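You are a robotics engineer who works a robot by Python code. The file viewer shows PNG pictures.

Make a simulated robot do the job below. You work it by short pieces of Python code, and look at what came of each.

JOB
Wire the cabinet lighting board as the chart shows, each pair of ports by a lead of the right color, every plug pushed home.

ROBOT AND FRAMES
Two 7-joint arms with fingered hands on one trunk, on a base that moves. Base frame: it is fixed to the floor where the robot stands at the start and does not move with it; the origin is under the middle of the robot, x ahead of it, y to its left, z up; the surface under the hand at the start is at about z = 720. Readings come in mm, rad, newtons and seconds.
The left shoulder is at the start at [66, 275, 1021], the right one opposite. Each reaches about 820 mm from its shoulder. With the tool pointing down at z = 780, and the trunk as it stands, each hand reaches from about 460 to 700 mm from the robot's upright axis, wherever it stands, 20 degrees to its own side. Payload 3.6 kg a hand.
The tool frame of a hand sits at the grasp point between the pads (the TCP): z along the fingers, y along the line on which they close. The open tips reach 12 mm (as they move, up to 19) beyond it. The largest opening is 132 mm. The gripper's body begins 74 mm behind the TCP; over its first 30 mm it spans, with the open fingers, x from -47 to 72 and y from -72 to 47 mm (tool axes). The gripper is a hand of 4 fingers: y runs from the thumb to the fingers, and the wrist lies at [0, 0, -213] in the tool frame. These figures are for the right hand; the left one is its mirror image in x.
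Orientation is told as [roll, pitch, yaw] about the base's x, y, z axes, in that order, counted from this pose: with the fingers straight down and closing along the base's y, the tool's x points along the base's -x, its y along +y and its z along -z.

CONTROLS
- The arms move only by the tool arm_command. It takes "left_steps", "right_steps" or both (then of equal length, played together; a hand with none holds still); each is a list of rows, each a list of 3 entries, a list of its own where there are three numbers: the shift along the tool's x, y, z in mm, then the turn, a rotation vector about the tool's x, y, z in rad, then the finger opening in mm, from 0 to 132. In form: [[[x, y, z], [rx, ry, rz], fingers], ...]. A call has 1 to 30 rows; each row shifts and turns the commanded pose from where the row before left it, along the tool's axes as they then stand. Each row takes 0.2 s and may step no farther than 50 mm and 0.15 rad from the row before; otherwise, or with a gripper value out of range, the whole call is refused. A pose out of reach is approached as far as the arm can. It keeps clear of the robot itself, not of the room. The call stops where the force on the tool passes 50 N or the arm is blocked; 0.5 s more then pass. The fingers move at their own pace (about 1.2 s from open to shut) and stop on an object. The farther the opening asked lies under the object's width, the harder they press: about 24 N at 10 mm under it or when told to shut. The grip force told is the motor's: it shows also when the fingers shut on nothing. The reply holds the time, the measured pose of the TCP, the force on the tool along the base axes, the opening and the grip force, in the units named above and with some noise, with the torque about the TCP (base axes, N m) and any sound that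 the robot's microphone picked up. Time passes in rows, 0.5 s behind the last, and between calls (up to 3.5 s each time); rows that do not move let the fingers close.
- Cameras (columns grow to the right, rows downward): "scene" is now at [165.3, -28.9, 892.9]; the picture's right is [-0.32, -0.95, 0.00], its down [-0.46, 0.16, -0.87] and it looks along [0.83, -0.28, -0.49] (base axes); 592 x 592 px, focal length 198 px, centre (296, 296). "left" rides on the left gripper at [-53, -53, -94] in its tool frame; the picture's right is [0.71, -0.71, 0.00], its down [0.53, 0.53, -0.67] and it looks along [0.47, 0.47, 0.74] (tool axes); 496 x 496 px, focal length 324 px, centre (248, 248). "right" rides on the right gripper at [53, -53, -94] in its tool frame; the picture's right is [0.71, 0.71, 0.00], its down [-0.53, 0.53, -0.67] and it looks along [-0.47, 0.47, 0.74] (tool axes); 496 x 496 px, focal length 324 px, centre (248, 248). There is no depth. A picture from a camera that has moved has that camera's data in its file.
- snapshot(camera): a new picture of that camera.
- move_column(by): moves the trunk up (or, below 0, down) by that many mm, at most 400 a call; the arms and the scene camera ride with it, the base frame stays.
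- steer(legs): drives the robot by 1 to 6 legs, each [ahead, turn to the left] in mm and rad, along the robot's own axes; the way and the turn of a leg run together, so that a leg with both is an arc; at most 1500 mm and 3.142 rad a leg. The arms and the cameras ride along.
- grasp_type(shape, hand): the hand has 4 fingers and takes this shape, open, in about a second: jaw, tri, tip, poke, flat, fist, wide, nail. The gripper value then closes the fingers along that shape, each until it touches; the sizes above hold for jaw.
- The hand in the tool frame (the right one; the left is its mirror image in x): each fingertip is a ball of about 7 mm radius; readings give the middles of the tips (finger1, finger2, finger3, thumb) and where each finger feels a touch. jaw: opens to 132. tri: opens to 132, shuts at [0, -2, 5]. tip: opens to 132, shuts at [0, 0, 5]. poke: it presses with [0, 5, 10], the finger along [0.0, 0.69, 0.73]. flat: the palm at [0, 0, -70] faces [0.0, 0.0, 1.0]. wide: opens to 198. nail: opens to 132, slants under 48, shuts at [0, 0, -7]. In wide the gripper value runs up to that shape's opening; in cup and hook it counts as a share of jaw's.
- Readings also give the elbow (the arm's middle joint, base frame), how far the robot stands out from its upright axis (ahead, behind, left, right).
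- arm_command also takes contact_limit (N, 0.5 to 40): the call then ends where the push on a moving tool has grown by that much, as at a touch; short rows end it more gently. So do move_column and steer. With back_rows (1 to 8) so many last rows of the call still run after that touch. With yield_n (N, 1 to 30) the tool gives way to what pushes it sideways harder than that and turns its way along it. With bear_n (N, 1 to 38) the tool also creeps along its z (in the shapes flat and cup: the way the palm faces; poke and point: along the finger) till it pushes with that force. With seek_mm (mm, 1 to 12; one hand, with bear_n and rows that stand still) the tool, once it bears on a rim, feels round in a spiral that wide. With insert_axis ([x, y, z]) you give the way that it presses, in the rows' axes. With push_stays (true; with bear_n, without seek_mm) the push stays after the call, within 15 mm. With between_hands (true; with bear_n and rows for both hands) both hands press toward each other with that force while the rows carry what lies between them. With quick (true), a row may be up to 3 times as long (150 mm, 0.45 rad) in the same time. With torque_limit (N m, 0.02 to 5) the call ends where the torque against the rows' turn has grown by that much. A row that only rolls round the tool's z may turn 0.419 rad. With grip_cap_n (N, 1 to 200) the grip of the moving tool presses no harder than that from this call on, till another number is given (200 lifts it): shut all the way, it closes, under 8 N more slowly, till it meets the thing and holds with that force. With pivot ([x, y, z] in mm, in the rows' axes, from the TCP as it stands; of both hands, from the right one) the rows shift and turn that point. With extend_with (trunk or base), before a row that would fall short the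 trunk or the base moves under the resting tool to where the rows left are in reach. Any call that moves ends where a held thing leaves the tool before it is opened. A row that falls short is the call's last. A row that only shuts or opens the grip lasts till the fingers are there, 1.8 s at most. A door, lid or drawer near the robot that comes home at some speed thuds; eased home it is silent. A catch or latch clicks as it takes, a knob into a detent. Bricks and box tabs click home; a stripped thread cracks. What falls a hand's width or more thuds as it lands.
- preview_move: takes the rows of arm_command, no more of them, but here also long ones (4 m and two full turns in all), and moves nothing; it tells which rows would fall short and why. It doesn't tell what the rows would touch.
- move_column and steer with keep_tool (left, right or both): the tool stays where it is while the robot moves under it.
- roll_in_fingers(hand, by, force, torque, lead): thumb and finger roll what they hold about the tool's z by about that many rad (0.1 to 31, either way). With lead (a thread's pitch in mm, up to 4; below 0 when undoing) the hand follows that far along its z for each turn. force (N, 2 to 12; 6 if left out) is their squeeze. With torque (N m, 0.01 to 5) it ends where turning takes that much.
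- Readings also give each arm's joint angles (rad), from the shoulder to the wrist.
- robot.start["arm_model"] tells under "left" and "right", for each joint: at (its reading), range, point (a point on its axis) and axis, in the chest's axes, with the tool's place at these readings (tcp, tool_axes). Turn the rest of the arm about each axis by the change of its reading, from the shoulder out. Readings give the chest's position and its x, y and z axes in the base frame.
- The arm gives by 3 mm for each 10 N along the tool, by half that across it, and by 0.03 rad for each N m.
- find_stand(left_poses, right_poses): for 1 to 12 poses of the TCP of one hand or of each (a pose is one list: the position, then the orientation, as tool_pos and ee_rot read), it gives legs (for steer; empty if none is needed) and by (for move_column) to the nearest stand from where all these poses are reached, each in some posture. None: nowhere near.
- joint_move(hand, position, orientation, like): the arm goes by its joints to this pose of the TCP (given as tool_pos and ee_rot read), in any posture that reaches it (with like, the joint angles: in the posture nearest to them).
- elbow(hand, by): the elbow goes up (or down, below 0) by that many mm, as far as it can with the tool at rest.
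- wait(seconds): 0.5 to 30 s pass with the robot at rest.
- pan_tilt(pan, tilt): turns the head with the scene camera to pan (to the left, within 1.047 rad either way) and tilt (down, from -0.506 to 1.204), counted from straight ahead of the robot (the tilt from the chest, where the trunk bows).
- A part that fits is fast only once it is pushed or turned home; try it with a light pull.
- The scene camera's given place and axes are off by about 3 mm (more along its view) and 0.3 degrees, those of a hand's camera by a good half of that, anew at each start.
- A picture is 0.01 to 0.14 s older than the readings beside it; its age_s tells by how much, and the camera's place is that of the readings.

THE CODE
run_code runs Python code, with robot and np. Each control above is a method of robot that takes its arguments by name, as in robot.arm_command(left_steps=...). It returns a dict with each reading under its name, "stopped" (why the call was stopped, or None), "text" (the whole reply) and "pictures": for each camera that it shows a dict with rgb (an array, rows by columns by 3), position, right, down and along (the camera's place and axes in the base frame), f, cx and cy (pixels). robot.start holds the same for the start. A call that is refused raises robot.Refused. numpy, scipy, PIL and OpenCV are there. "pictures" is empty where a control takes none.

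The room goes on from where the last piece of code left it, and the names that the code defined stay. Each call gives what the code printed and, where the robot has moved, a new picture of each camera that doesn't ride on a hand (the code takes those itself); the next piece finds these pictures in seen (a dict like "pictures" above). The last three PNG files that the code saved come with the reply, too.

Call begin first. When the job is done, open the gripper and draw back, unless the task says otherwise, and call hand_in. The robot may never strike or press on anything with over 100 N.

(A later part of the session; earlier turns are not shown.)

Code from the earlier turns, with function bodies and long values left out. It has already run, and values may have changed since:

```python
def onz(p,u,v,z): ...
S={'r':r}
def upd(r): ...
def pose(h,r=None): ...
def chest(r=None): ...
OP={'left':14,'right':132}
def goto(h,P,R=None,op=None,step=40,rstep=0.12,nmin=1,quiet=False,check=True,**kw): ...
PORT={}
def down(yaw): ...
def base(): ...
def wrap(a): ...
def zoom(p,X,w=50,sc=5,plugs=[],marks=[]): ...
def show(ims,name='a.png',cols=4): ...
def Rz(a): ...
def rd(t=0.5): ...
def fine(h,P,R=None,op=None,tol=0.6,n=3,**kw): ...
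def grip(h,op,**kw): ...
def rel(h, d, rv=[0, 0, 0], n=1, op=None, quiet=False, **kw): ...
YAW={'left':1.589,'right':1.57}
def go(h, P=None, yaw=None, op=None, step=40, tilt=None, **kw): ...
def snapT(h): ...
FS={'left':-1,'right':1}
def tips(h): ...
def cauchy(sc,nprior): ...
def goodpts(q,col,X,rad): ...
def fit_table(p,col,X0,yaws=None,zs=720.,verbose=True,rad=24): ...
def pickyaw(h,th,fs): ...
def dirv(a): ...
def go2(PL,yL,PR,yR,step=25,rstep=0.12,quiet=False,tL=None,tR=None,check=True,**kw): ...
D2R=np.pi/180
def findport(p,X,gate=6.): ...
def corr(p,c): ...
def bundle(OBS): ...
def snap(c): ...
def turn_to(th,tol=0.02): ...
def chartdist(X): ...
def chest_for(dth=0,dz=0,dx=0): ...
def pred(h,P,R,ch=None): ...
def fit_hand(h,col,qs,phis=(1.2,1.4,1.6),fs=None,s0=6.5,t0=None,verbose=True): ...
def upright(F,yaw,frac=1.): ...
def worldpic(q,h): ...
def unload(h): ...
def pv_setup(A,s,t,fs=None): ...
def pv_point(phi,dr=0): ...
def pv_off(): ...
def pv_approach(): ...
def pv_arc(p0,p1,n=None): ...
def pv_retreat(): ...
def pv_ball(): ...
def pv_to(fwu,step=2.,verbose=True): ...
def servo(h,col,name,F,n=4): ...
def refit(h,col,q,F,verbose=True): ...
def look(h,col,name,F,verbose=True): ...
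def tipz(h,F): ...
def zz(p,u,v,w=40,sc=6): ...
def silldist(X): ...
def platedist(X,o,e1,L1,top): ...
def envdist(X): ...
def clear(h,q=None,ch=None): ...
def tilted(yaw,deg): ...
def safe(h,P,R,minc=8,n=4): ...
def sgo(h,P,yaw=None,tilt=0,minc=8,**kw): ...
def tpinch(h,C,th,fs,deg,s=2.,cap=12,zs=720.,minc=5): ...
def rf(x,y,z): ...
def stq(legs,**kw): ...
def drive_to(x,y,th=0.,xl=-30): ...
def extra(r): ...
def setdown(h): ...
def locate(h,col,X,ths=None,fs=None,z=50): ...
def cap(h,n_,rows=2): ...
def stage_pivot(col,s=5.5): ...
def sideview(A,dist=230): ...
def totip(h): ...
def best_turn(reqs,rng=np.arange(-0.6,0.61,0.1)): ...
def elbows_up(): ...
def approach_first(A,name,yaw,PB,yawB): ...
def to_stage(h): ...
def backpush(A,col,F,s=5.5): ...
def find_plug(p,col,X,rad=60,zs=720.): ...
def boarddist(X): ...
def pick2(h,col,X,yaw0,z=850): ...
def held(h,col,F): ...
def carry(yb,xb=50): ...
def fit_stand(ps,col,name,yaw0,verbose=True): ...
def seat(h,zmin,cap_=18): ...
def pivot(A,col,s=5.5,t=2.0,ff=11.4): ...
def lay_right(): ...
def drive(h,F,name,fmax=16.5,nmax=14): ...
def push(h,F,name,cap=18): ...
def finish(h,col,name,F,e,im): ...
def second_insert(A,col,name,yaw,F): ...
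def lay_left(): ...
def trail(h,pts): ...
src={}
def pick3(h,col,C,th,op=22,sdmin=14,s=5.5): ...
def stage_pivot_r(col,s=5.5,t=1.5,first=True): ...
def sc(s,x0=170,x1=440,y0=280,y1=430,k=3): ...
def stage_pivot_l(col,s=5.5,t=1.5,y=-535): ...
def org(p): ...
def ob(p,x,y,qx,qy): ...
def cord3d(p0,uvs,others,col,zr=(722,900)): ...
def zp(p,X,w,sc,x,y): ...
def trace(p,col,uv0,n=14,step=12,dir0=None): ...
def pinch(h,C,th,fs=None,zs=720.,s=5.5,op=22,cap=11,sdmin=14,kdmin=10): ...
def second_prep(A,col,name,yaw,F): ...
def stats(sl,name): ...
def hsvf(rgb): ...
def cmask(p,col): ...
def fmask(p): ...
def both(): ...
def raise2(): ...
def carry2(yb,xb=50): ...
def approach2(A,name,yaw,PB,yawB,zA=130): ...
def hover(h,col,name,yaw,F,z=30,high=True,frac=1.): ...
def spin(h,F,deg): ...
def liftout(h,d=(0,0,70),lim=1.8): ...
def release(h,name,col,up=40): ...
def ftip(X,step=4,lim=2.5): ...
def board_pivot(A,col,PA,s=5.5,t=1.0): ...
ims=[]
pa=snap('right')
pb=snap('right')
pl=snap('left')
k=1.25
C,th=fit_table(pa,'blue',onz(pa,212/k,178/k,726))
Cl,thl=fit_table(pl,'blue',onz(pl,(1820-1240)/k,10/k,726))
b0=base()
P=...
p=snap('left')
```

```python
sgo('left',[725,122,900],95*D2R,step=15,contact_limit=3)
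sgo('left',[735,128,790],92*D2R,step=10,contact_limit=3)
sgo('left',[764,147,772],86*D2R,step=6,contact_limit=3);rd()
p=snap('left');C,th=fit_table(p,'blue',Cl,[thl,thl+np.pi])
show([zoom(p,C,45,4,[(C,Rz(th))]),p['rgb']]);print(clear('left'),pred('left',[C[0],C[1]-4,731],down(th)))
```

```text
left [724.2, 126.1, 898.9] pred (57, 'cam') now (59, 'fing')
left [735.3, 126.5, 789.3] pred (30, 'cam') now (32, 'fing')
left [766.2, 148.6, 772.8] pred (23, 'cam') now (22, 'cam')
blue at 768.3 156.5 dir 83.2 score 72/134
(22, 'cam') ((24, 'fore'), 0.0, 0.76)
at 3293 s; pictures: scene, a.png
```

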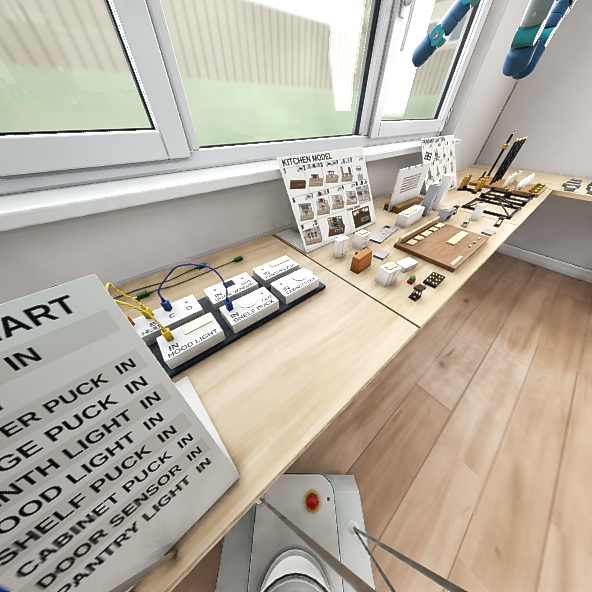

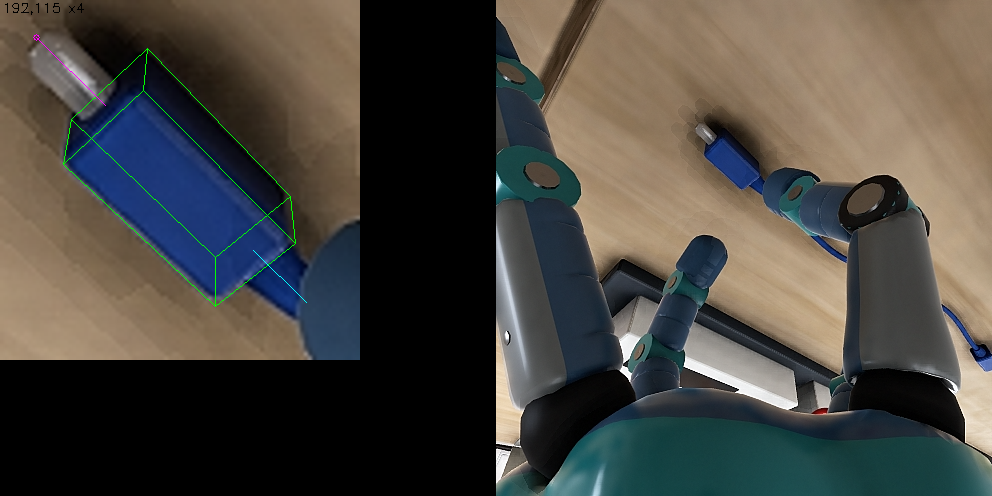

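```python
pinch('left',C,th,s=4.5)
rel('left',[-6,-4,40],n=5,contact_limit=3);rd()
p,q=snapT('left');FL=fit_hand('left','blue',q,phis=(-0.3,0,0.2),t0=2,s0=4.5)
im=zoom(q,[0,0,5],55,4,[(FL['C'],FL['R'])]);show([im])
assert FL['score']>45
sgo('left',[738,135,790],90*D2R,step=6,contact_limit=3)
sgo('left',[735,135,900],90*D2R,step=8,contact_limit=3);a=snap('left')
sgo('left',[750,135,990],90*D2R,step=8,contact_limit=3);b=snap('left')
sgo('left',[740,125,1060],90*D2R,step=8,contact_limit=3);rd(2);c=snap('left')
show([im,a['rgb'],b['rgb'],c['rgb']])
```

```text
left pos [767.3, 151.3, 733.5] rot [0.002, -0.004, 1.453] F [0.5, 1.0, 1.1] op 22.6 gf 0.1 elb [532.7, 136.2, 1120.6] stop stopped in row 7 (left hand): the force on the tool changed by as much as was asked; the commanded pose now lies on the row's line, as far along as the tool got
down [767.3, 151.3, 733.5] target [767.7 152.1 730. ] [None, None, None, [1.3, -18.3, 12.9]]
left pos [767.3, 151.3, 733.6] rot [0.002, -0.004, 1.453] F [0.5, 0.0, 0.9] op 11.1 gf 2.6 elb [532.7, 136.2, 1120.6] stop None
  tips [[-90.7, 0.1, -4.8], [0.0, 12.6, 4.8], [90.8, 0.3, -4.5], [-0.4, -11.2, 5.5]] [None, [-0.2, 6.9, 4.9], None, [-0.7, -9.7, 7.4]]
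 tip z 728.5 Fz 1.7
 tip z 728.1 Fz 3.6
left pos [768.3, 151.4, 732.2] rot [0.0, -0.004, 1.453] F [1.9, 0.5, 5.2] op 13.0 gf 10.9 elb [535.6, 132.8, 1116.9] stop None
  tips [[-80.1, 0.0, 1.8], [0.2, 11.1, 4.7], [80.1, 0.1, 1.5], [-0.2, -9.5, 3.6]] [None, [-0.4, 6.2, 4.3], None, [-0.2, -6.9, 6.1]]
left pos [761.0, 148.9, 768.2] rot [0.004, -0.004, 1.453] F [0.2, 0.0, 0.4] op 12.7 gf 10.8 elb [530.8, 156.5, 1159.0] stop None
left phi 1.9 s 3.3 w 0.9 t -1.5 roll -3.5 skew 2.2 score 85/272 mid [0.  0.8 4.2] axis [-0.999  0.038  0.033] tip [-26.1   2.6   6.5]
left [737.9, 132.6, 790.4] pred (24, 'cam') now (29, 'cam')
left [737.1, 139.0, 900.6] pred (23, 'cam') now (45, 'cam')
left [748.2, 131.8, 990.7] pred (49, 'fing') now (71, 'fing')
left [738.6, 126.1, 1059.5] pred (80, 'fing') now (111, 'fing')
at 3323 s; pictures: scene, a.png
```

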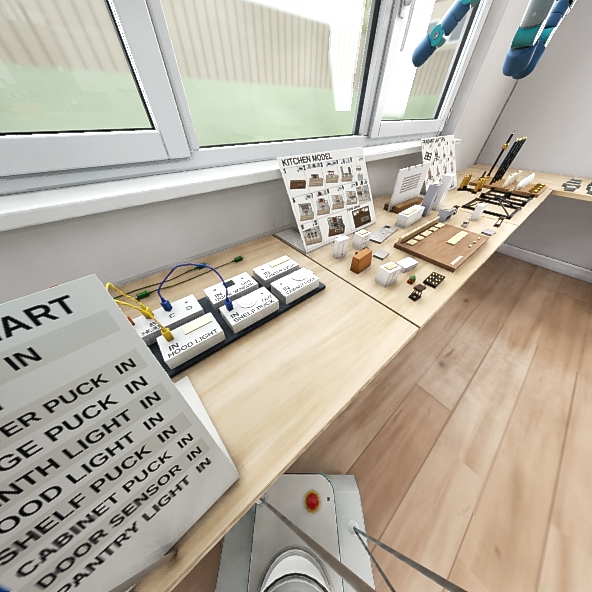

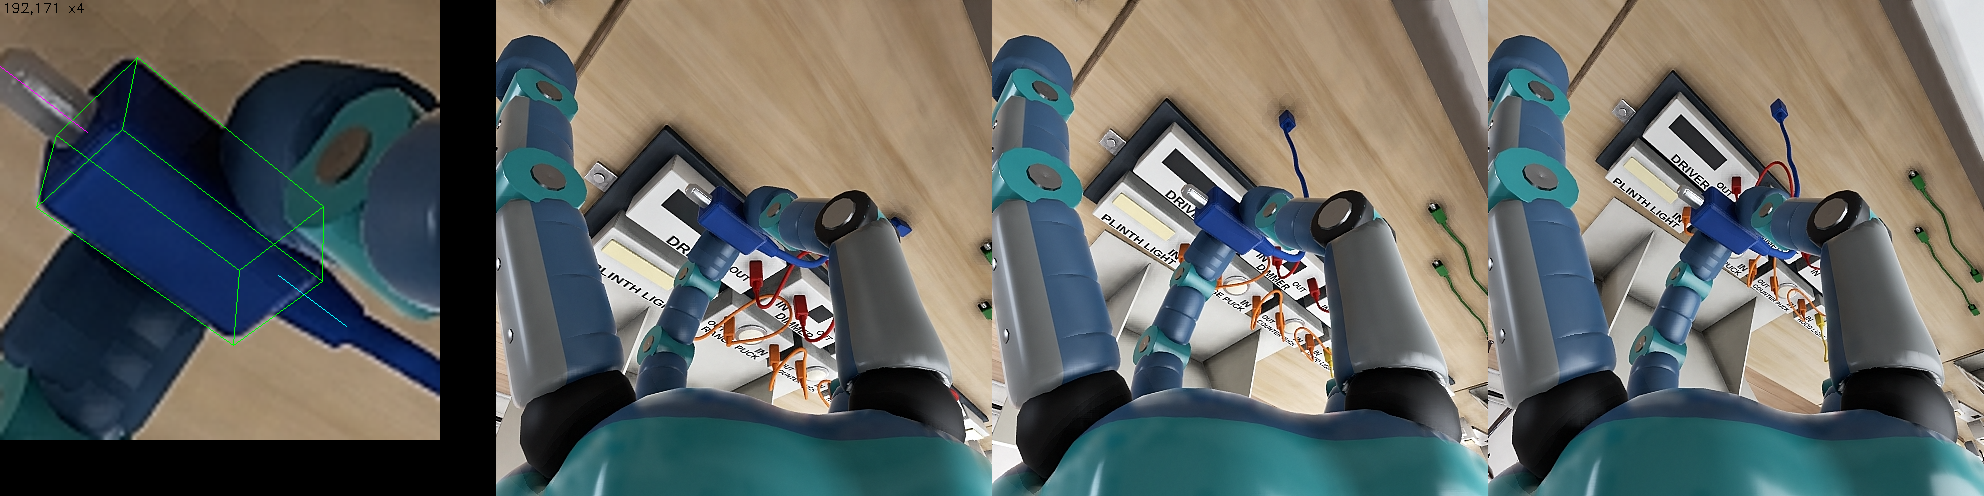

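```python
r=upd(robot.move_column(by=170.));print(r['stopped'],chest()[0],pose('left')[0])
sgo('left',[700,90,1240],90*D2R,step=10)
sgo('left',[600,-50,1310],90*D2R,step=12)
go2(rf(450,140,1315),135*D2R+base()[2],rf(400,-220,1280),45*D2R+base()[2],quiet=True,step=12)
assert S['r']['left_opening']>3
to_stage('left')
sgo('left',[340,-630,1040],90*D2R,step=8);rd(3)
show([snap('scene')['rgb']]);print(base(),S['r']['left_opening'])
```

```text
None [  85.5 -234.7 1378.3] [ 739.9  126.4 1227.8]
left [701.0, 88.4, 1241.0] pred (164, 'cam') now (193, 'cam')
left [598.3, -47.4, 1308.9] pred (216, 'cam') now (290, 'cam')
base [ -31.    -556.       0.003]
right [298.9, -876.2, 1280.4] pred (483, 'fing') now (542, 'fing')
left [346.2, -572.8, 1228.8] pred (318, 'fing') now (333, 'fing')
left [341.6, -630.6, 1040.3] pred (244, 'fing') now (252, 'upper')
[ -31.    -556.       0.003] 10.8
at 3378 s; pictures: scene, a.png
```

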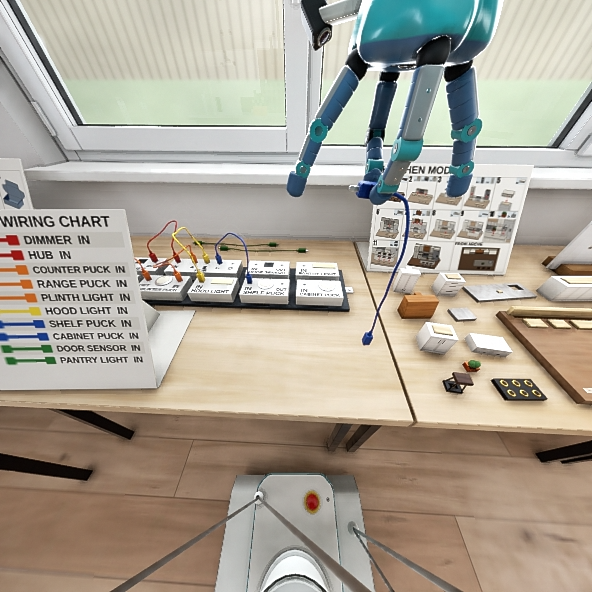

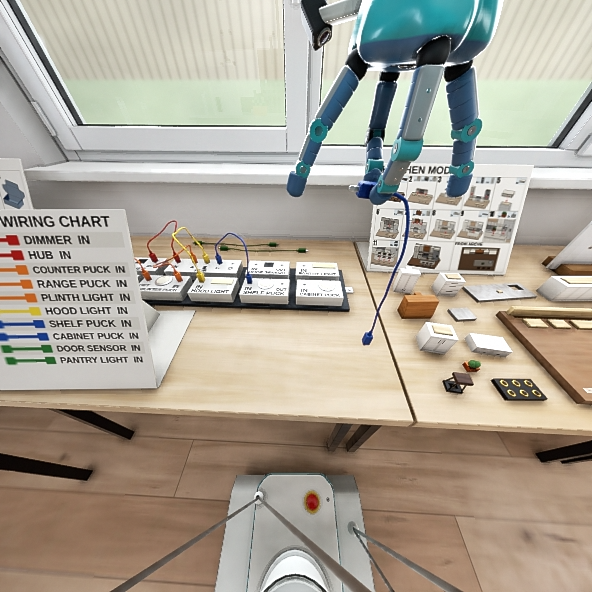

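```python
def setdown(h,up=45):
    P,R=pose(h);r=goto(h,[P[0],P[1],745],down(YAW[h]),step=8,contact_limit=2.5,quiet=True)
    r=goto(h,[P[0],P[1],733.5],down(YAW[h]),step=2,contact_limit=2.5,quiet=True)
    OP[h]=26;upd(robot.arm_command(**{h+'_steps':[[[0,0,0],[0,0,0],26]]*3}));rel(h,[0,0,up],n=4,quiet=True);rd()
lay_left()
setdown('left')
P=pose('left')[0]
C,th,im=locate('left','blue',P[:2]+[0,4]);show([im,sc(snap('scene'))])
```

```text
left [340.1, -650.7, 1021.1] pred (244, 'upper') now (245, 'upper')
left [339.9, -651.8, 989.5] pred (229, 'upper') now (230, 'upper')
left [337.6, -612.3, 949.8] pred (204, 'upper') now (204, 'upper')
left [335.2, -535.2, 877.4] pred (139, 'fing') now (139, 'fing')
left [336.6, -469.4, 822.4] pred (72, 'fing') now (70, 'fing')
left [333.8, -437.3, 797.5] pred (41, 'fing') now (40, 'fing')
blue at 336.8 -433.0 dir 89.3 score 115/133
at 3402 s; pictures: scene, a.png
```

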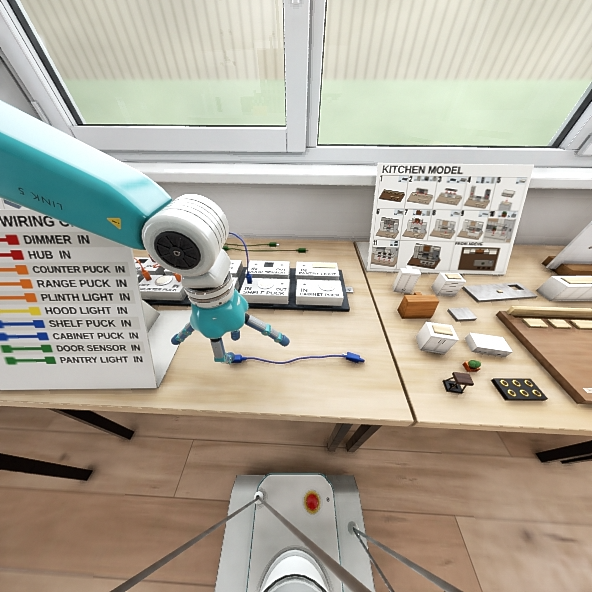

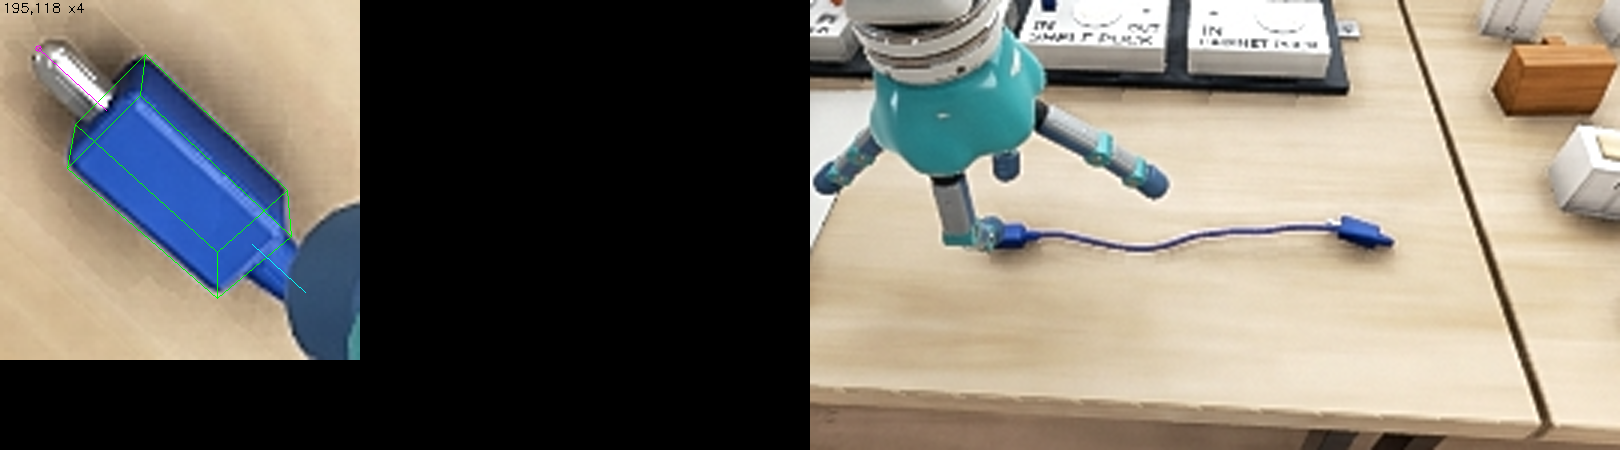

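```python
pinch('left',C,th,s=5.8)
rel('left',[0,0,45],n=5,quiet=True);rd()
p,q=snapT('left');FL=fit_hand('left','blue',q,phis=(-0.3,0,0.2),t0=2,s0=5.5);im=zoom(q,[0,0,5],55,4,[(FL['C'],FL['R'])])
sgo('left',[325,-435,830],95*D2R,step=6);a=snap('scene')
sgo('left',[315,-432,875],100*D2R,step=5);b=snap('scene')
show([im,sc(a,200,400,300,400,3),sc(b,200,400,300,400,3)])
```

```text
left pos [335.5, -440.7, 732.6] rot [0.005, 0.001, 1.557] F [-0.5, -0.8, 0.0] op 21.8 gf 0.0 elb [296.9, -208.4, 1116.9] stop stopped in row 8 (left hand): the force on the tool changed by as much as was asked; the commanded pose now lies on the row's line, as far along as the tool got
down [335.5, -440.7, 732.6] target [ 336.8 -438.8  730. ] None
left pos [335.6, -440.6, 733.0] rot [0.005, 0.001, 1.557] F [0.7, -0.1, 3.4] op 6.7 gf 2.8 elb [296.9, -208.4, 1116.9] stop None
  tips [[-88.3, 0.5, -2.8], [-0.2, 11.8, 5.2], [89.5, 0.2, -4.1], [0.5, -10.7, 6.9]] [None, [0.4, 7.6, 7.9], None, [0.6, -8.3, 7.6]]
 tip z 727.0 Fz 3.0
left pos [335.3, -440.6, 732.6] rot [0.005, 0.001, 1.557] F [-0.2, 0.5, 1.1] op 6.8 gf 11.4 elb [296.9, -208.4, 1116.9] stop None
  tips [[-84.8, -0.4, -0.2], [-0.3, 11.4, 5.8], [82.0, -0.7, -0.1], [0.1, -9.9, 4.4]] [None, [-0.4, 6.6, 7.1], None, [0.3, -5.5, 6.4]]
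left phi 4.5 s 7.2 w 0.1 t -0.9 roll -0.9 skew 1.9 score 102/202 mid [-0.1  0.8  5.1] axis [-0.996  0.033  0.079] tip [-30.1   1.9   8.4]
left [325.0, -433.7, 827.8] pred (30, 'fing') now (32, 'fing')
left [315.9, -433.4, 875.9] pred (35, 'fing') now (53, 'cam')
at 3418 s; pictures: scene, a.png
```

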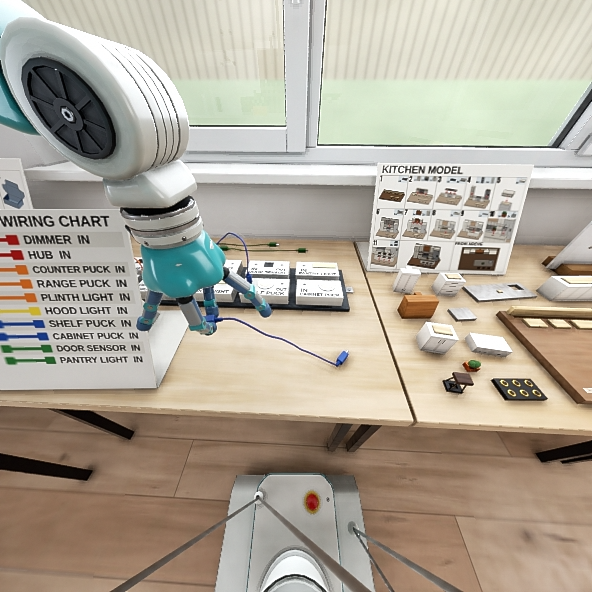

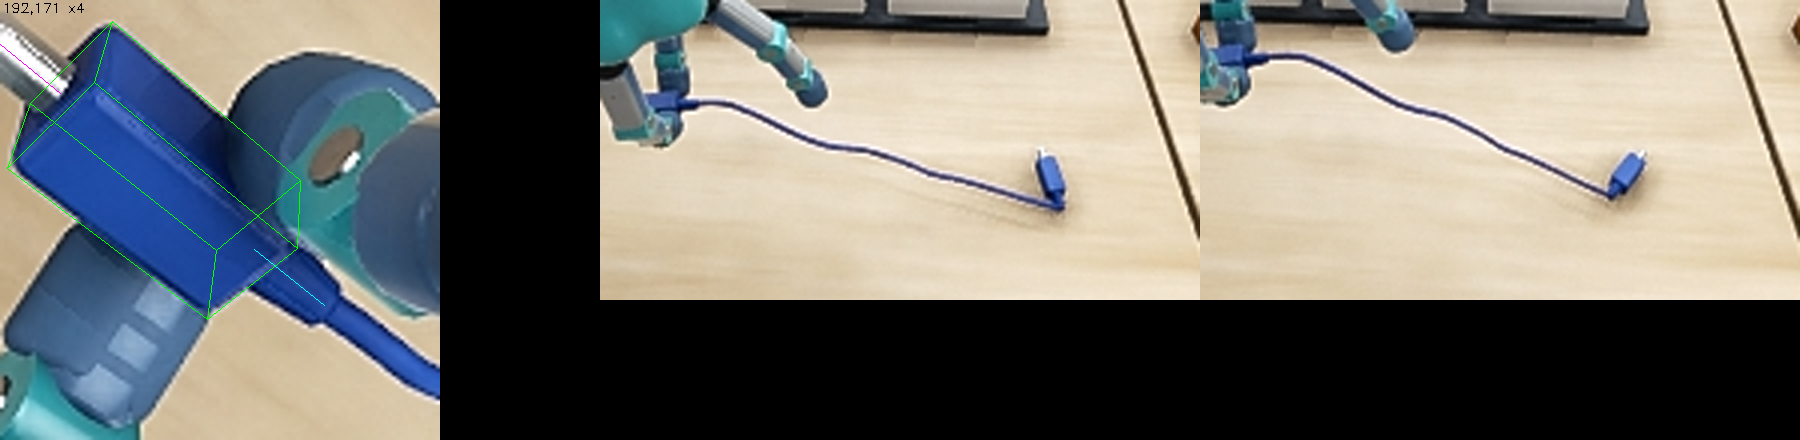

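```python
sgo('left',[350,-432,905],100*D2R,step=5)
sgo('left',[372,-432,925],105*D2R,step=5);a=snap('scene')
sgo('left',[362,-455,860],120*D2R,step=8)
b=snap('scene')
p,q=snapT('left');FL=fit_hand('left','blue',q,phis=(-0.3,0,0.2),t0=2,s0=6.5);im=zoom(q,[0,0,5],55,4,[(FL['C'],FL['R'])])
show([im,sc(a,200,400,300,400,3),sc(b,200,400,300,400,3)])
```

```text
left [350.6, -430.7, 905.0] pred (41, 'cam') now (40, 'cam')
left [371.0, -431.6, 923.6] pred (40, 'cam') now (43, 'fing')
left [362.0, -454.9, 860.6] pred (38, 'cam') now (46, 'cam')
left phi 6.6 s 7.0 w 0.3 t -1.2 roll -1.4 skew 3.1 score 98/240 mid [-0.1  0.8  5.1] axis [-0.992  0.054  0.115] tip [-29.7   2.6   9.7]
at 3424 s; pictures: scene, a.png
```

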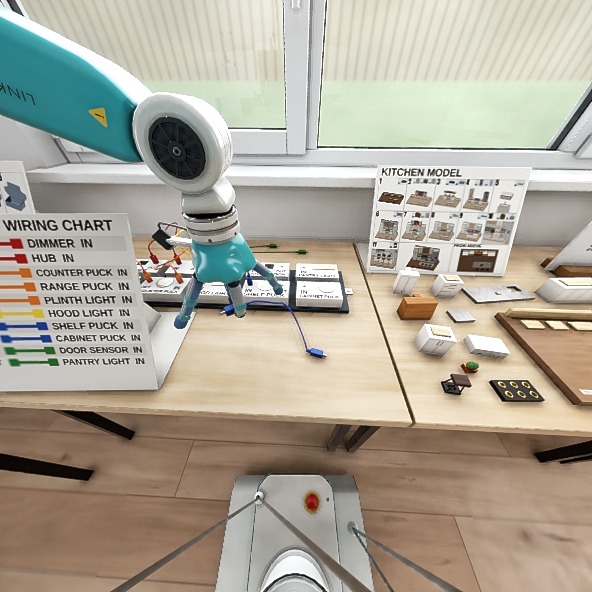

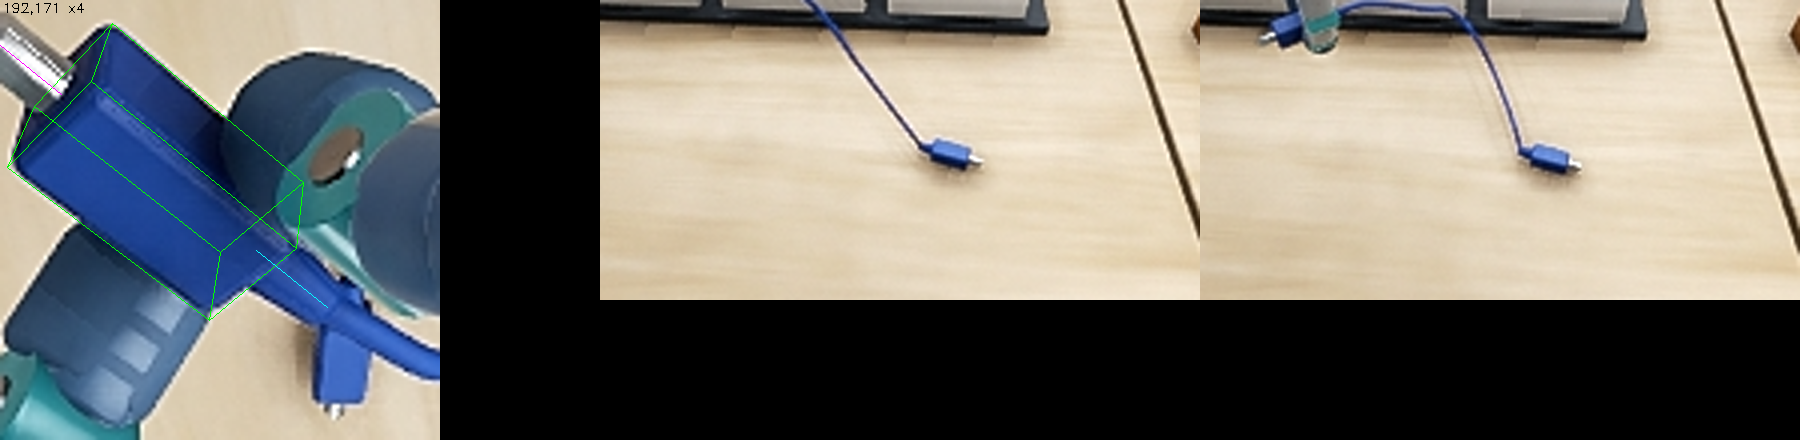

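```python
def stage_pivot_l(col,s=5.5,t=1.5,y=-535,z=830):
    sgo('left',[362,y+25,z+10],150*D2R,step=15);sgo('left',[365,y,z],180*D2R,step=12)
    sgo('right',[270,y-195,1080],45*D2R);sgo('right',[260,y-165,z+80],45*D2R)
    if S['r']['right_shape']!='wide': upd(robot.grasp_type(shape='wide',hand='right'))
    OP['right']=198;rd()
    return pivot('left',col,s,t)
FL,ims2=stage_pivot_l('blue',6.8,1.0,y=-478,z=845)
show(ims2);print(FL['phi']/D2R,FL['score'])
```

```text
left [362.6, -453.2, 854.0] pred (47, 'cam') now (64, 'cam')
left [364.1, -478.7, 846.9] pred (76, 'cam') now (98, 'fore')
right [267.9, -673.3, 1081.6] pred (316, 'fing') now (316, 'fing')
right [261.0, -641.7, 923.4] pred (263, 'fing') now (262, 'fing')
start ball [14.4  0.6 17.2] clear (98, 'fore') (158, 'fing')
end ball [ 11.9  -0.1 -15.3] op 5.4
left phi 88.2 s 6.6 w 0.3 t -1.1 roll -2.7 skew -5.5 score 67/223 mid [0.4 0.4 4.7] axis [-0.031 -0.097  0.995] tip [ 0.6 -2.2 34.2]
88.23976056890169 66.89275036596419
at 3450 s; pictures: scene, a.png
```

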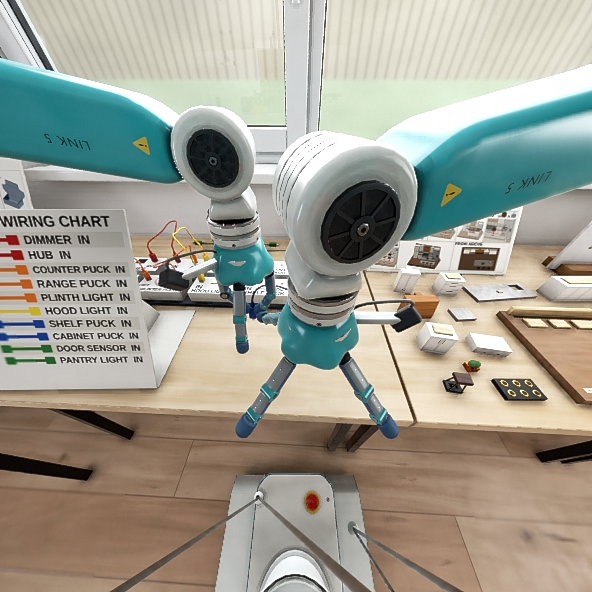

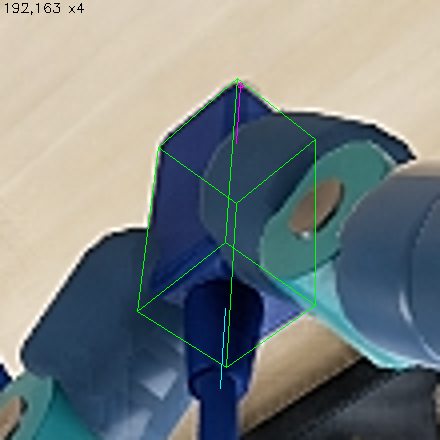

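```python
sgo('right',[265,-660,935],45*D2R,step=20)
sgo('left',[320,-458,825],135*D2R,step=10)
sgo('left',[295,-452,792],135*D2R,step=8)
s=snap('scene')
C,th,im=pick2('right','blue',[352,-603],70*D2R,z=860)
show([im,snap('right')['rgb'],sc(s,150,400,280,420,3)])
```

```text
right [262.9, -660.3, 936.6] pred (202, 'fing') now (271, 'fing')
left [320.0, -457.4, 824.2] pred (67, 'cam') now (69, 'cam')
left [293.4, -452.3, 792.6] pred (67, 'cam') now (70, 'cam')
right [345.6, -597.6, 859.4] pred (186, 'fing') now (186, 'fing')
found [ 354.512 -595.897  726.   ]
blue at 354.4 -596.6 dir -107.7 score 106/155
at 3462 s; pictures: scene
```

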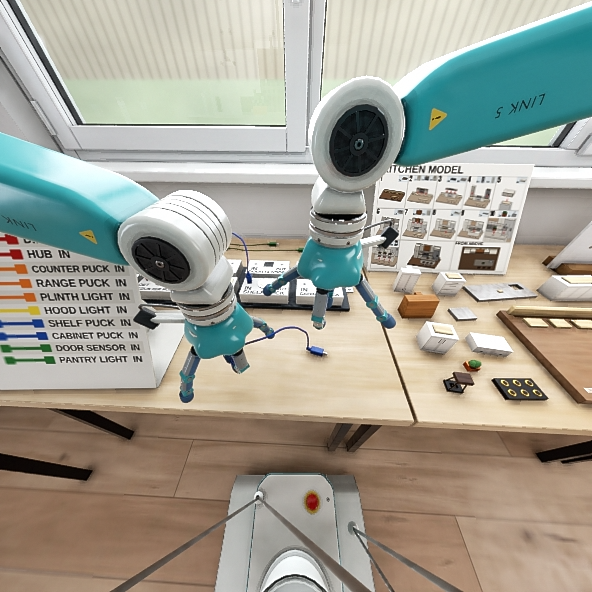

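```python
sgo('left',[286,-443,788],135*D2R,step=6)
FR,ims=pick3('right','blue',C,th,s=4.8)
FL=held('left','blue',FL)
s=snap('scene');show(ims+[sc(s,150,400,280,420,3)],'b.png')
```

```text
left [288.4, -441.9, 785.8] pred (67, 'cam') now (64, 'cam')
right [354.5, -592.8, 859.2] pred (180, 'fing') now (180, 'fing')
right [356.2, -591.0, 776.1] pred (182, 'fing') now (187, 'fing')
blue at 353.0 -597.3 dir -107.7 score 125/204
right pos [351.8, -589.9, 733.5] rot [-0.002, -0.006, 1.266] F [0.4, 0.6, 1.7] op 21.5 gf 0.1 elb [291.1, -842.4, 1079.2] stop stopped in row 7 (right hand): the force on the tool changed by as much as was asked; the commanded pose now lies on the row's line, as far along as the tool got
down [351.8, -589.9, 733.5] target [ 354.4 -592.7  730. ] [None, None, None, [0.7, -19.1, 12.5]]
right pos [351.3, -590.2, 733.6] rot [0.0, -0.006, 1.266] F [-0.5, -0.1, 1.3] op 8.1 gf 2.6 elb [294.0, -843.1, 1081.5] stop None
  tips [[88.7, -0.2, -2.8], [0.5, 12.0, 5.1], [-88.3, 0.6, -4.0], [0.0, -10.9, 4.5]] [None, [0.7, 7.9, 6.0], None, [-0.5, -6.5, 7.4]]
 tip z 728.8 Fz 0.9
 tip z 728.5 Fz 4.4
right pos [354.2, -591.0, 733.9] rot [-0.002, -0.005, 1.262] F [0.0, -1.1, 4.4] op 7.9 gf 10.7 elb [290.8, -839.9, 1081.4] stop None
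  tips [[85.3, 0.4, -0.3], [0.7, 10.7, 5.5], [-78.6, -0.9, 2.5], [-0.1, -9.4, 4.2]] [None, [-0.3, 9.0, 5.1], None, [-0.5, -7.3, 7.0]]
right phi 37.5 s 3.0 w -0.0 t 1.9 roll -1.2 skew -0.4 score 14/205 mid [0.4 0.8 4.8] axis [ 0.794 -0.007  0.608] tip [19.9  0.7 22.1]
Traceback (most recent call last):
  File "code250", line 2, in <module>
    FR,ims=pick3('right','blue',C,th,s=4.8)
           ~~~~~^^^^^^^^^^^^^^^^^^^^^^^^^^^
  File "code133", line 15, in pick3
    assert F['score']>55,'grasp unclear'
           ^^^^^^^^^^^^^
AssertionError: grasp unclear
at 3477 s; pictures: scene, b.png
```

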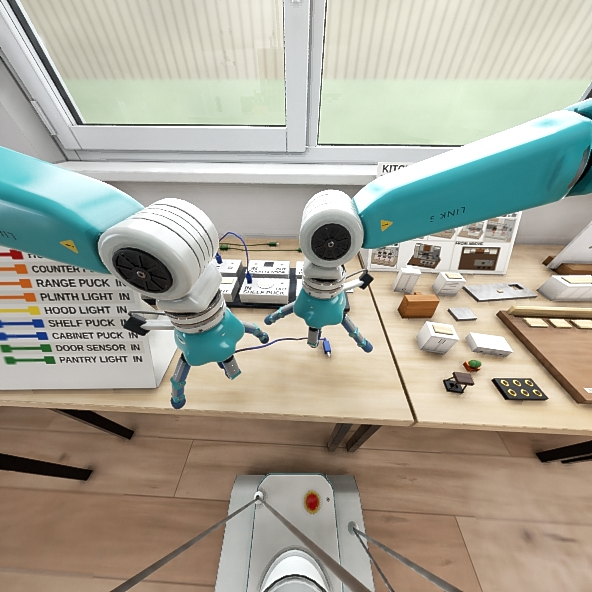

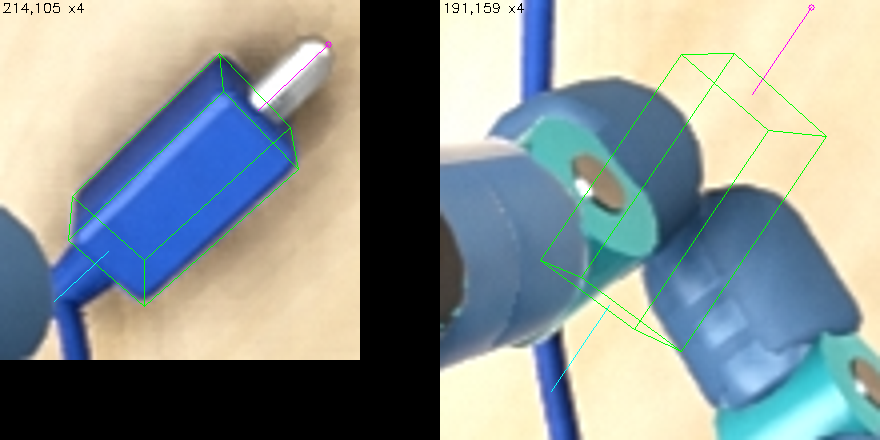

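```python
def mpos(h,n=3):
    X=[]
    for i in range(n): X.append(np.array(rd()[h+'_tool_pos'],float))
    return np.mean(X,0)
def pinch(h,C,th,fs=None,zs=720.,s=5.,op=22,cap=11,sdmin=14,kdmin=10,col=None):
    fs=FS[h] if fs is None else fs
    yw=pickyaw(h,th,fs);P=C-s*dirv(th);P[2]=zs+24
    if zs<730:
        sd=boarddist([P+96*dirv(th),P-96*dirv(th)]).min();kd=boarddist([P+45*dirv(th+1.571),P-45*dirv(th+1.571)]).min()
        assert sd>sdmin and kd>=kdmin,(sd,kd)
    r=go(h,P,yaw=yw,op=op,step=10,quiet=True,contact_limit=3);rd()
    assert not r['stopped']
    fine(h,P,down(yw),tol=0.8,n=2)
    for att in range(3):
        P[2]=zs+16;r=goto(h,P,down(yw),step=2,contact_limit=2,quiet=True)
        d=P-mpos(h,2);d[2]=0
        if np.linalg.norm(d)>1.2: rel(h,d,quiet=True)
        r=rel(h,[0,0,-6],n=4,contact_limit=2,quiet=True)
        print('down',r[h+'_tool_pos'],'target',P[:2].round(1),r.get(h+'_touch'))
        assert r[h+'_tool_pos'][2]<zs+15,'stopped high'
        r=grip(h,0,grip_cap_n=2.5,n=4)
        assert r[h+'_opening']>3,'empty'
        if col is None: break
        p,q=snapT(h);F=fit_hand(h,col,q,phis=(0,),t0=-1*FS[h],s0=s)
        if F['score']<45 or abs(F['x'][1]-s-0.3)<1.9 or att==2: break
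        ds=F['x'][1]-s;grip(h,op,n=3);rel(h,[0,0,4],quiet=True);P=pose(h)[0]+ds*dirv(th)
    for i in range(2):
        r=rd();z0=pose(h)[0][2];T=tips(h);zt=z0-(T[1][2]+T[3][2])/2;Fz=r[h+'_mean force'][2]
        print(' tip z %.1f Fz %.1f'%(zt,Fz))
        if zt<zs+7.6 or Fz>4: break
        rel(h,[0,0,-1.0],n=1,quiet=True)
    r=grip(h,0,grip_cap_n=cap,n=3)
def pick3(h,col,C,th,op=22,sdmin=14,s=5.):
    P=C-s*dirv(th)
    sgo(h,[P[0],P[1],max(830,pose(h)[0][2])],pickyaw(h,th,FS[h]),step=20)
    sgo(h,P+[0,0,48],None,step=15)
    for i in range(2):
        rd();p=snap(h);C2,th2=fit_table(p,col,C,[th,th+np.pi]);im=zoom(p,C2,45,4,[(C2,Rz(th2))]);show([im,p['rgb']],'b.png')
        assert abs(wrap(th2-th))<0.6 and np.linalg.norm(C2-C)<15,'plug moved'
        d=np.linalg.norm(C2-C);C,th=C2,th2
        if d<3: break
        sgo(h,C-s*dirv(th)+[0,0,44],pickyaw(h,th,FS[h]),step=10)
    pinch(h,C,th,op=op,sdmin=sdmin,s=s,col=col)
    rel(h,[0,0,45],n=5,quiet=True);rd()
    p,q=snapT(h);F=fit_hand(h,col,q,phis=(-0.3,0,0.2),t0=-1*FS[h],s0=s)
    ims=[im,zoom(q,[0,0,5],55,4,[(F['C'],F['R'])])];show(ims,'b.png')
    assert F['score']>55,'grasp unclear'
    return F,ims
s=snap('scene');X=onz(s,327,346,726);print(X)
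rel('right',[0,-15,50],n=4,quiet=True)
C,th,im=pick2('right','blue',X,40*D2R,z=860)
FL=held('left','blue',FL)
show([im,snap('right')['rgb']])
```

```text
[ 361.932 -618.794  726.   ]
right pos [353.1, -591.2, 776.0] rot [0.001, -0.005, 1.265] F [-0.4, -1.0, -0.1] op 0.1 gf 11.4 elb [302.1, -851.9, 1106.7] stop stopped in row 1 (right hand): the held thing left the tool; the commanded pose is now the measured one
right [354.1, -614.3, 861.4] pred (196, 'fing') now (236, 'fing')
found [ 365.351 -618.767  726.   ]
blue at 364.2 -618.8 dir -174.8 score 114/199
left refit phi 87.0 s 6.8 t -1.3 skew -5.8 score 75 (was 67) tip [ 0.2 -2.4 34.4]
at 3482 s; pictures: scene, a.png
```

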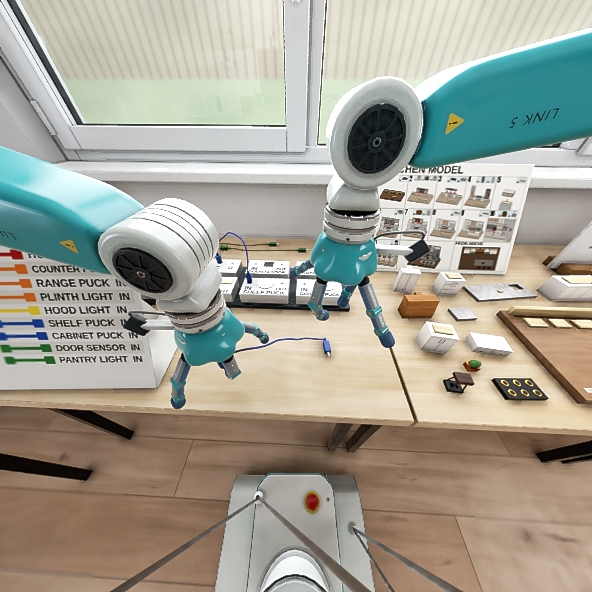

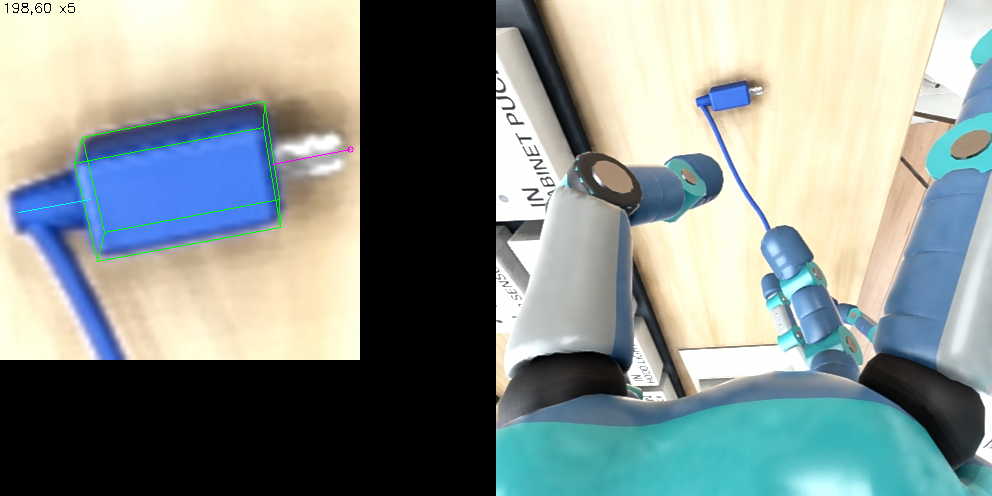

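```python
sgo('right',[345,-640,875],20*D2R,step=12)
sgo('left',[350,-460,795],135*D2R,step=8)
sgo('left',[420,-466,795],135*D2R,step=8);rd()
p=snap('right');X=find_plug(p,'blue',C);C,th=fit_table(p,'blue',X);im=zoom(p,C,40,4,[(C,Rz(th))]);show([im,p['rgb']])
FR,ims=pick3('right','blue',C,th,s=4.8,sdmin=9)
FL=held('left','blue',FL)
s=snap('scene');show(ims+[sc(s,180,420,260,400,3)],'b.png')
```

```text
right [344.1, -640.2, 874.1] pred (249, 'fing') now (286, 'hand')
left [351.3, -459.6, 794.8] pred (46, 'cam') now (45, 'cam')
left [419.6, -466.9, 794.2] pred (44, 'cam') now (55, 'cam')
blue at 362.2 -619.0 dir -175.2 score 92/108
right [365.8, -619.4, 876.7] pred (261, 'hand') now (260, 'hand')
right [367.1, -617.3, 770.7] pred (232, 'fing') now (234, 'fing')
blue at 363.1 -618.6 dir -175.0 score 107/175
right pos [367.7, -617.2, 733.5] rot [-0.002, -0.003, 0.089] F [-0.8, 0.1, 1.1] op 21.4 gf 0.1 elb [281.4, -870.2, 1061.7] stop stopped in row 4 (right hand): the force on the tool changed by as much as was asked; the commanded pose now lies on the row's line, as far along as the tool got
down [367.7, -617.2, 733.5] target [ 367.9 -618.2] [None, [2.3, 15.1, 13.0], None, [2.2, -19.5, 13.7]]
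right pos [368.4, -617.2, 733.2] rot [-0.002, -0.003, 0.089] F [0.8, -0.8, 2.5] op 8.0 gf 2.5 elb [279.5, -868.3, 1062.5] stop None
  tips [[93.4, 0.1, -5.8], [0.2, 10.7, 6.3], [-91.6, -0.3, -5.8], [-0.6, -10.8, 5.1]] [None, [0.6, 6.7, 6.6], None, [-0.4, -6.8, 6.1]]
right phi 1.5 s 5.0 w 0.3 t -0.2 roll 2.5 skew 1.8 score 105/225 mid [-0.2 -0.1  5.7] axis [0.999 0.031 0.026] tip [27.8  1.1  6.3]
 tip z 727.6 Fz 0.8
right pos [368.4, -617.1, 733.1] rot [-0.002, -0.003, 0.089] F [-0.3, 0.5, 0.3] op 7.2 gf 11.5 elb [279.5, -868.3, 1062.5] stop None
  tips [[84.9, 0.0, 0.9], [-0.1, 11.2, 4.7], [-77.0, 0.4, 3.7], [-0.1, -10.4, 4.4]] [None, [0.8, 7.0, 5.6], None, [0.5, -5.6, 4.5]]
right phi 3.7 s 4.6 w 0.4 t 2.0 roll -2.3 skew 2.4 score 101/221 mid [-0.1  0.4  4.6] axis [0.997 0.041 0.064] tip [27.3  2.   8.3]
left refit phi 86.8 s 6.9 t -1.4 skew -6.5 score 74 (was 75) tip [ 0.2 -2.7 34.5]
at 3504 s; pictures: scene, a.png
```

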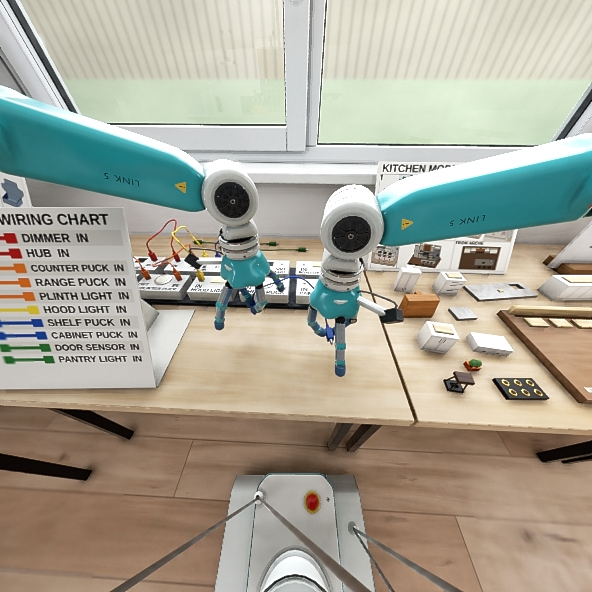

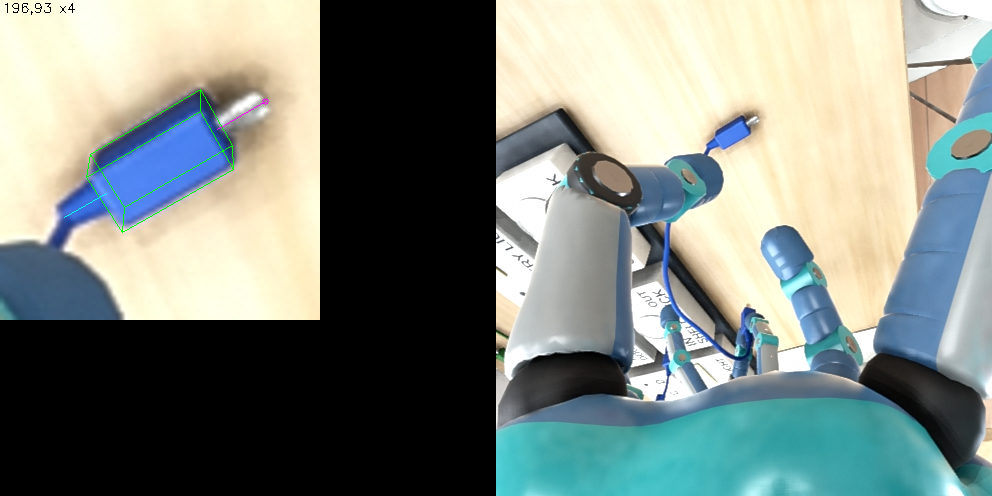

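```python
ym=raise2()
stq([[52,0]]);both();print(base())
best_turn([('left',PORT['shelfOUT']+[0,0,12],down(160*D2R)),('right',[555,-678,850],down(45*D2R))]);both()
for h,P,y in (('left',[530,-517,900],160),('right',[555,-678,870],45)): print(safe(h,P,down(y*D2R)))
go2([530,-517,900],160*D2R,[555,-678,870],45*D2R,quiet=True,step=12);both()
sgo('right',[555,-676,852],45*D2R,step=8)
FL=held('left','blue',FL)
hover('left','blue','shelfOUT',160*D2R,FL)
FL,e,im=servo('left','blue','shelfOUT',FL)
show([im,snap('left')['rgb'],snap('right')['rgb']]);print(e,clear('left'),S['r']['right_opening'],S['r']['left_opening'])
```

```text
[  16.9   -555.5      0.002]
turn -0.0 [((60, 'fore'), 0.0, 0.8), ((143, 'fing'), 0.0, 1.12)]
base [  16.9   -555.5      0.002] (59, 'cam') (262, 'fing')
(74, 'cam')
(151, 'fing')
right [555.4, -676.7, 852.8] pred (145, 'fing') now (144, 'fing')
left refit phi 85.8 s 6.7 t -1.1 skew -6.8 score 61 (was 74) tip [-0.6 -2.7 34.3]
pred ((37, 'fore'), 0.0, 1.01)
spare tips when seated [array([ 458., -490.,  776.]), array([ 599., -541.,  788.])]
clear (50, 'fore') (145, 'fing')
left refit phi 85.5 s 6.4 t -1.3 skew -7.4 score 75 (was 61) tip [-0.6 -2.9 34. ]
  hole seen [ 529.8 -518.   762. ] tip [ 529.7 -518.5  772.7] err [  0.1   0.6 -10.7] axis [ 0.    0.01 -1.  ]
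[  0.091   0.558 -10.681] (50, 'fore') 7.1 5.0
at 3517 s; pictures: scene, a.png
```

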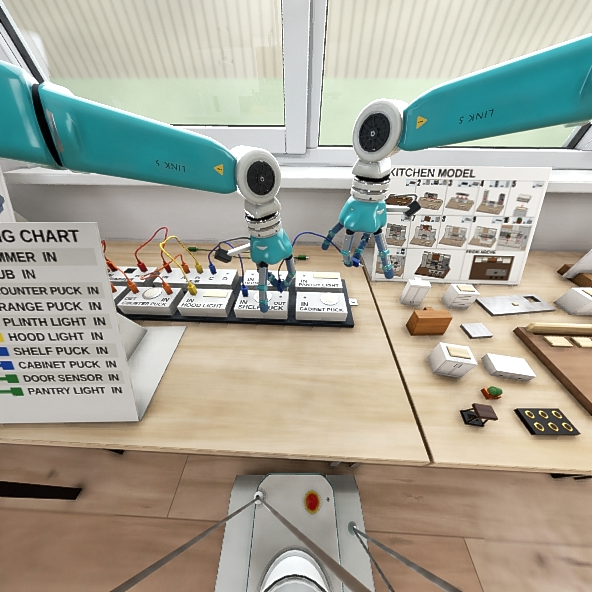

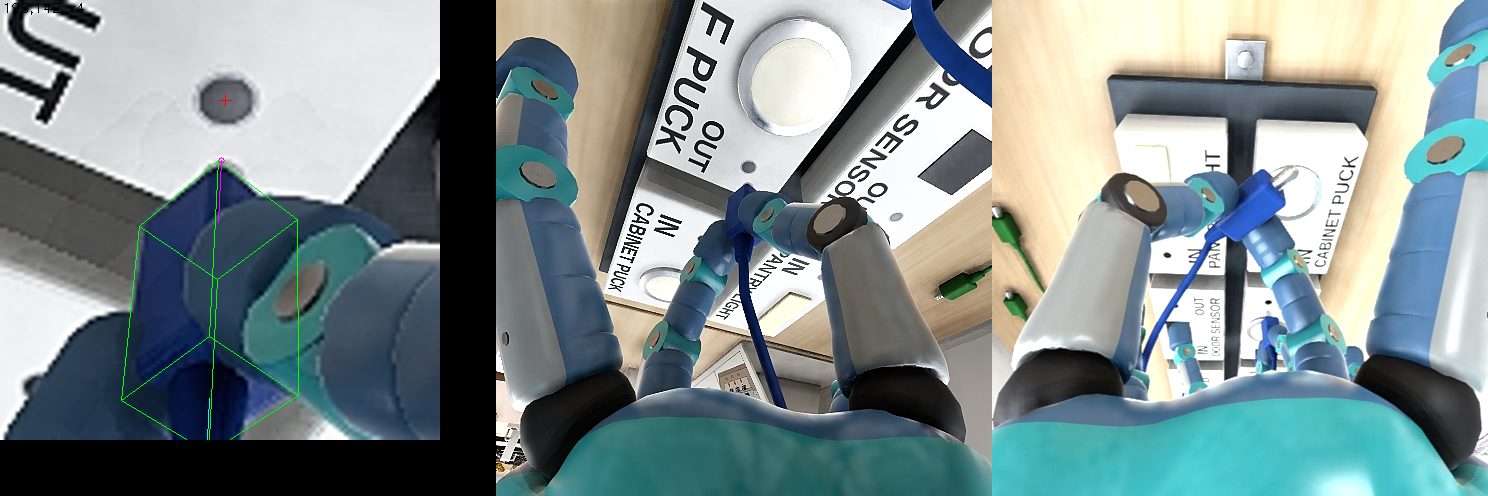

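```python
ok=finish('left','blue','shelfOUT',FL,e,im)
```

```text
left pos [529.6, -518.0, 796.2] rot [0.118, 0.076, 2.794] F [-0.2, 0.9, 1.1] op 5.3 gf 14.2 elb [353.9, -271.9, 1102.7] stop stopped in row 11 (left hand): the force on the tool changed by as much as was asked; the commanded pose now lies on the row's line, as far along as the tool got
first depth -0.2 [0.12, 0.63, 2.03]
ON RIM?
(45, 'fore') ['driverOUT', 'dimIN', 'dimOUT', 'hubIN', 'counterIN', 'hubA', 'counterOUT', 'rangeIN', 'plinthIN', 'rangeOUT', 'hubB', 'hubC', 'shelfIN', 'hoodIN']
at 3521 s; pictures: scene, a.png
```

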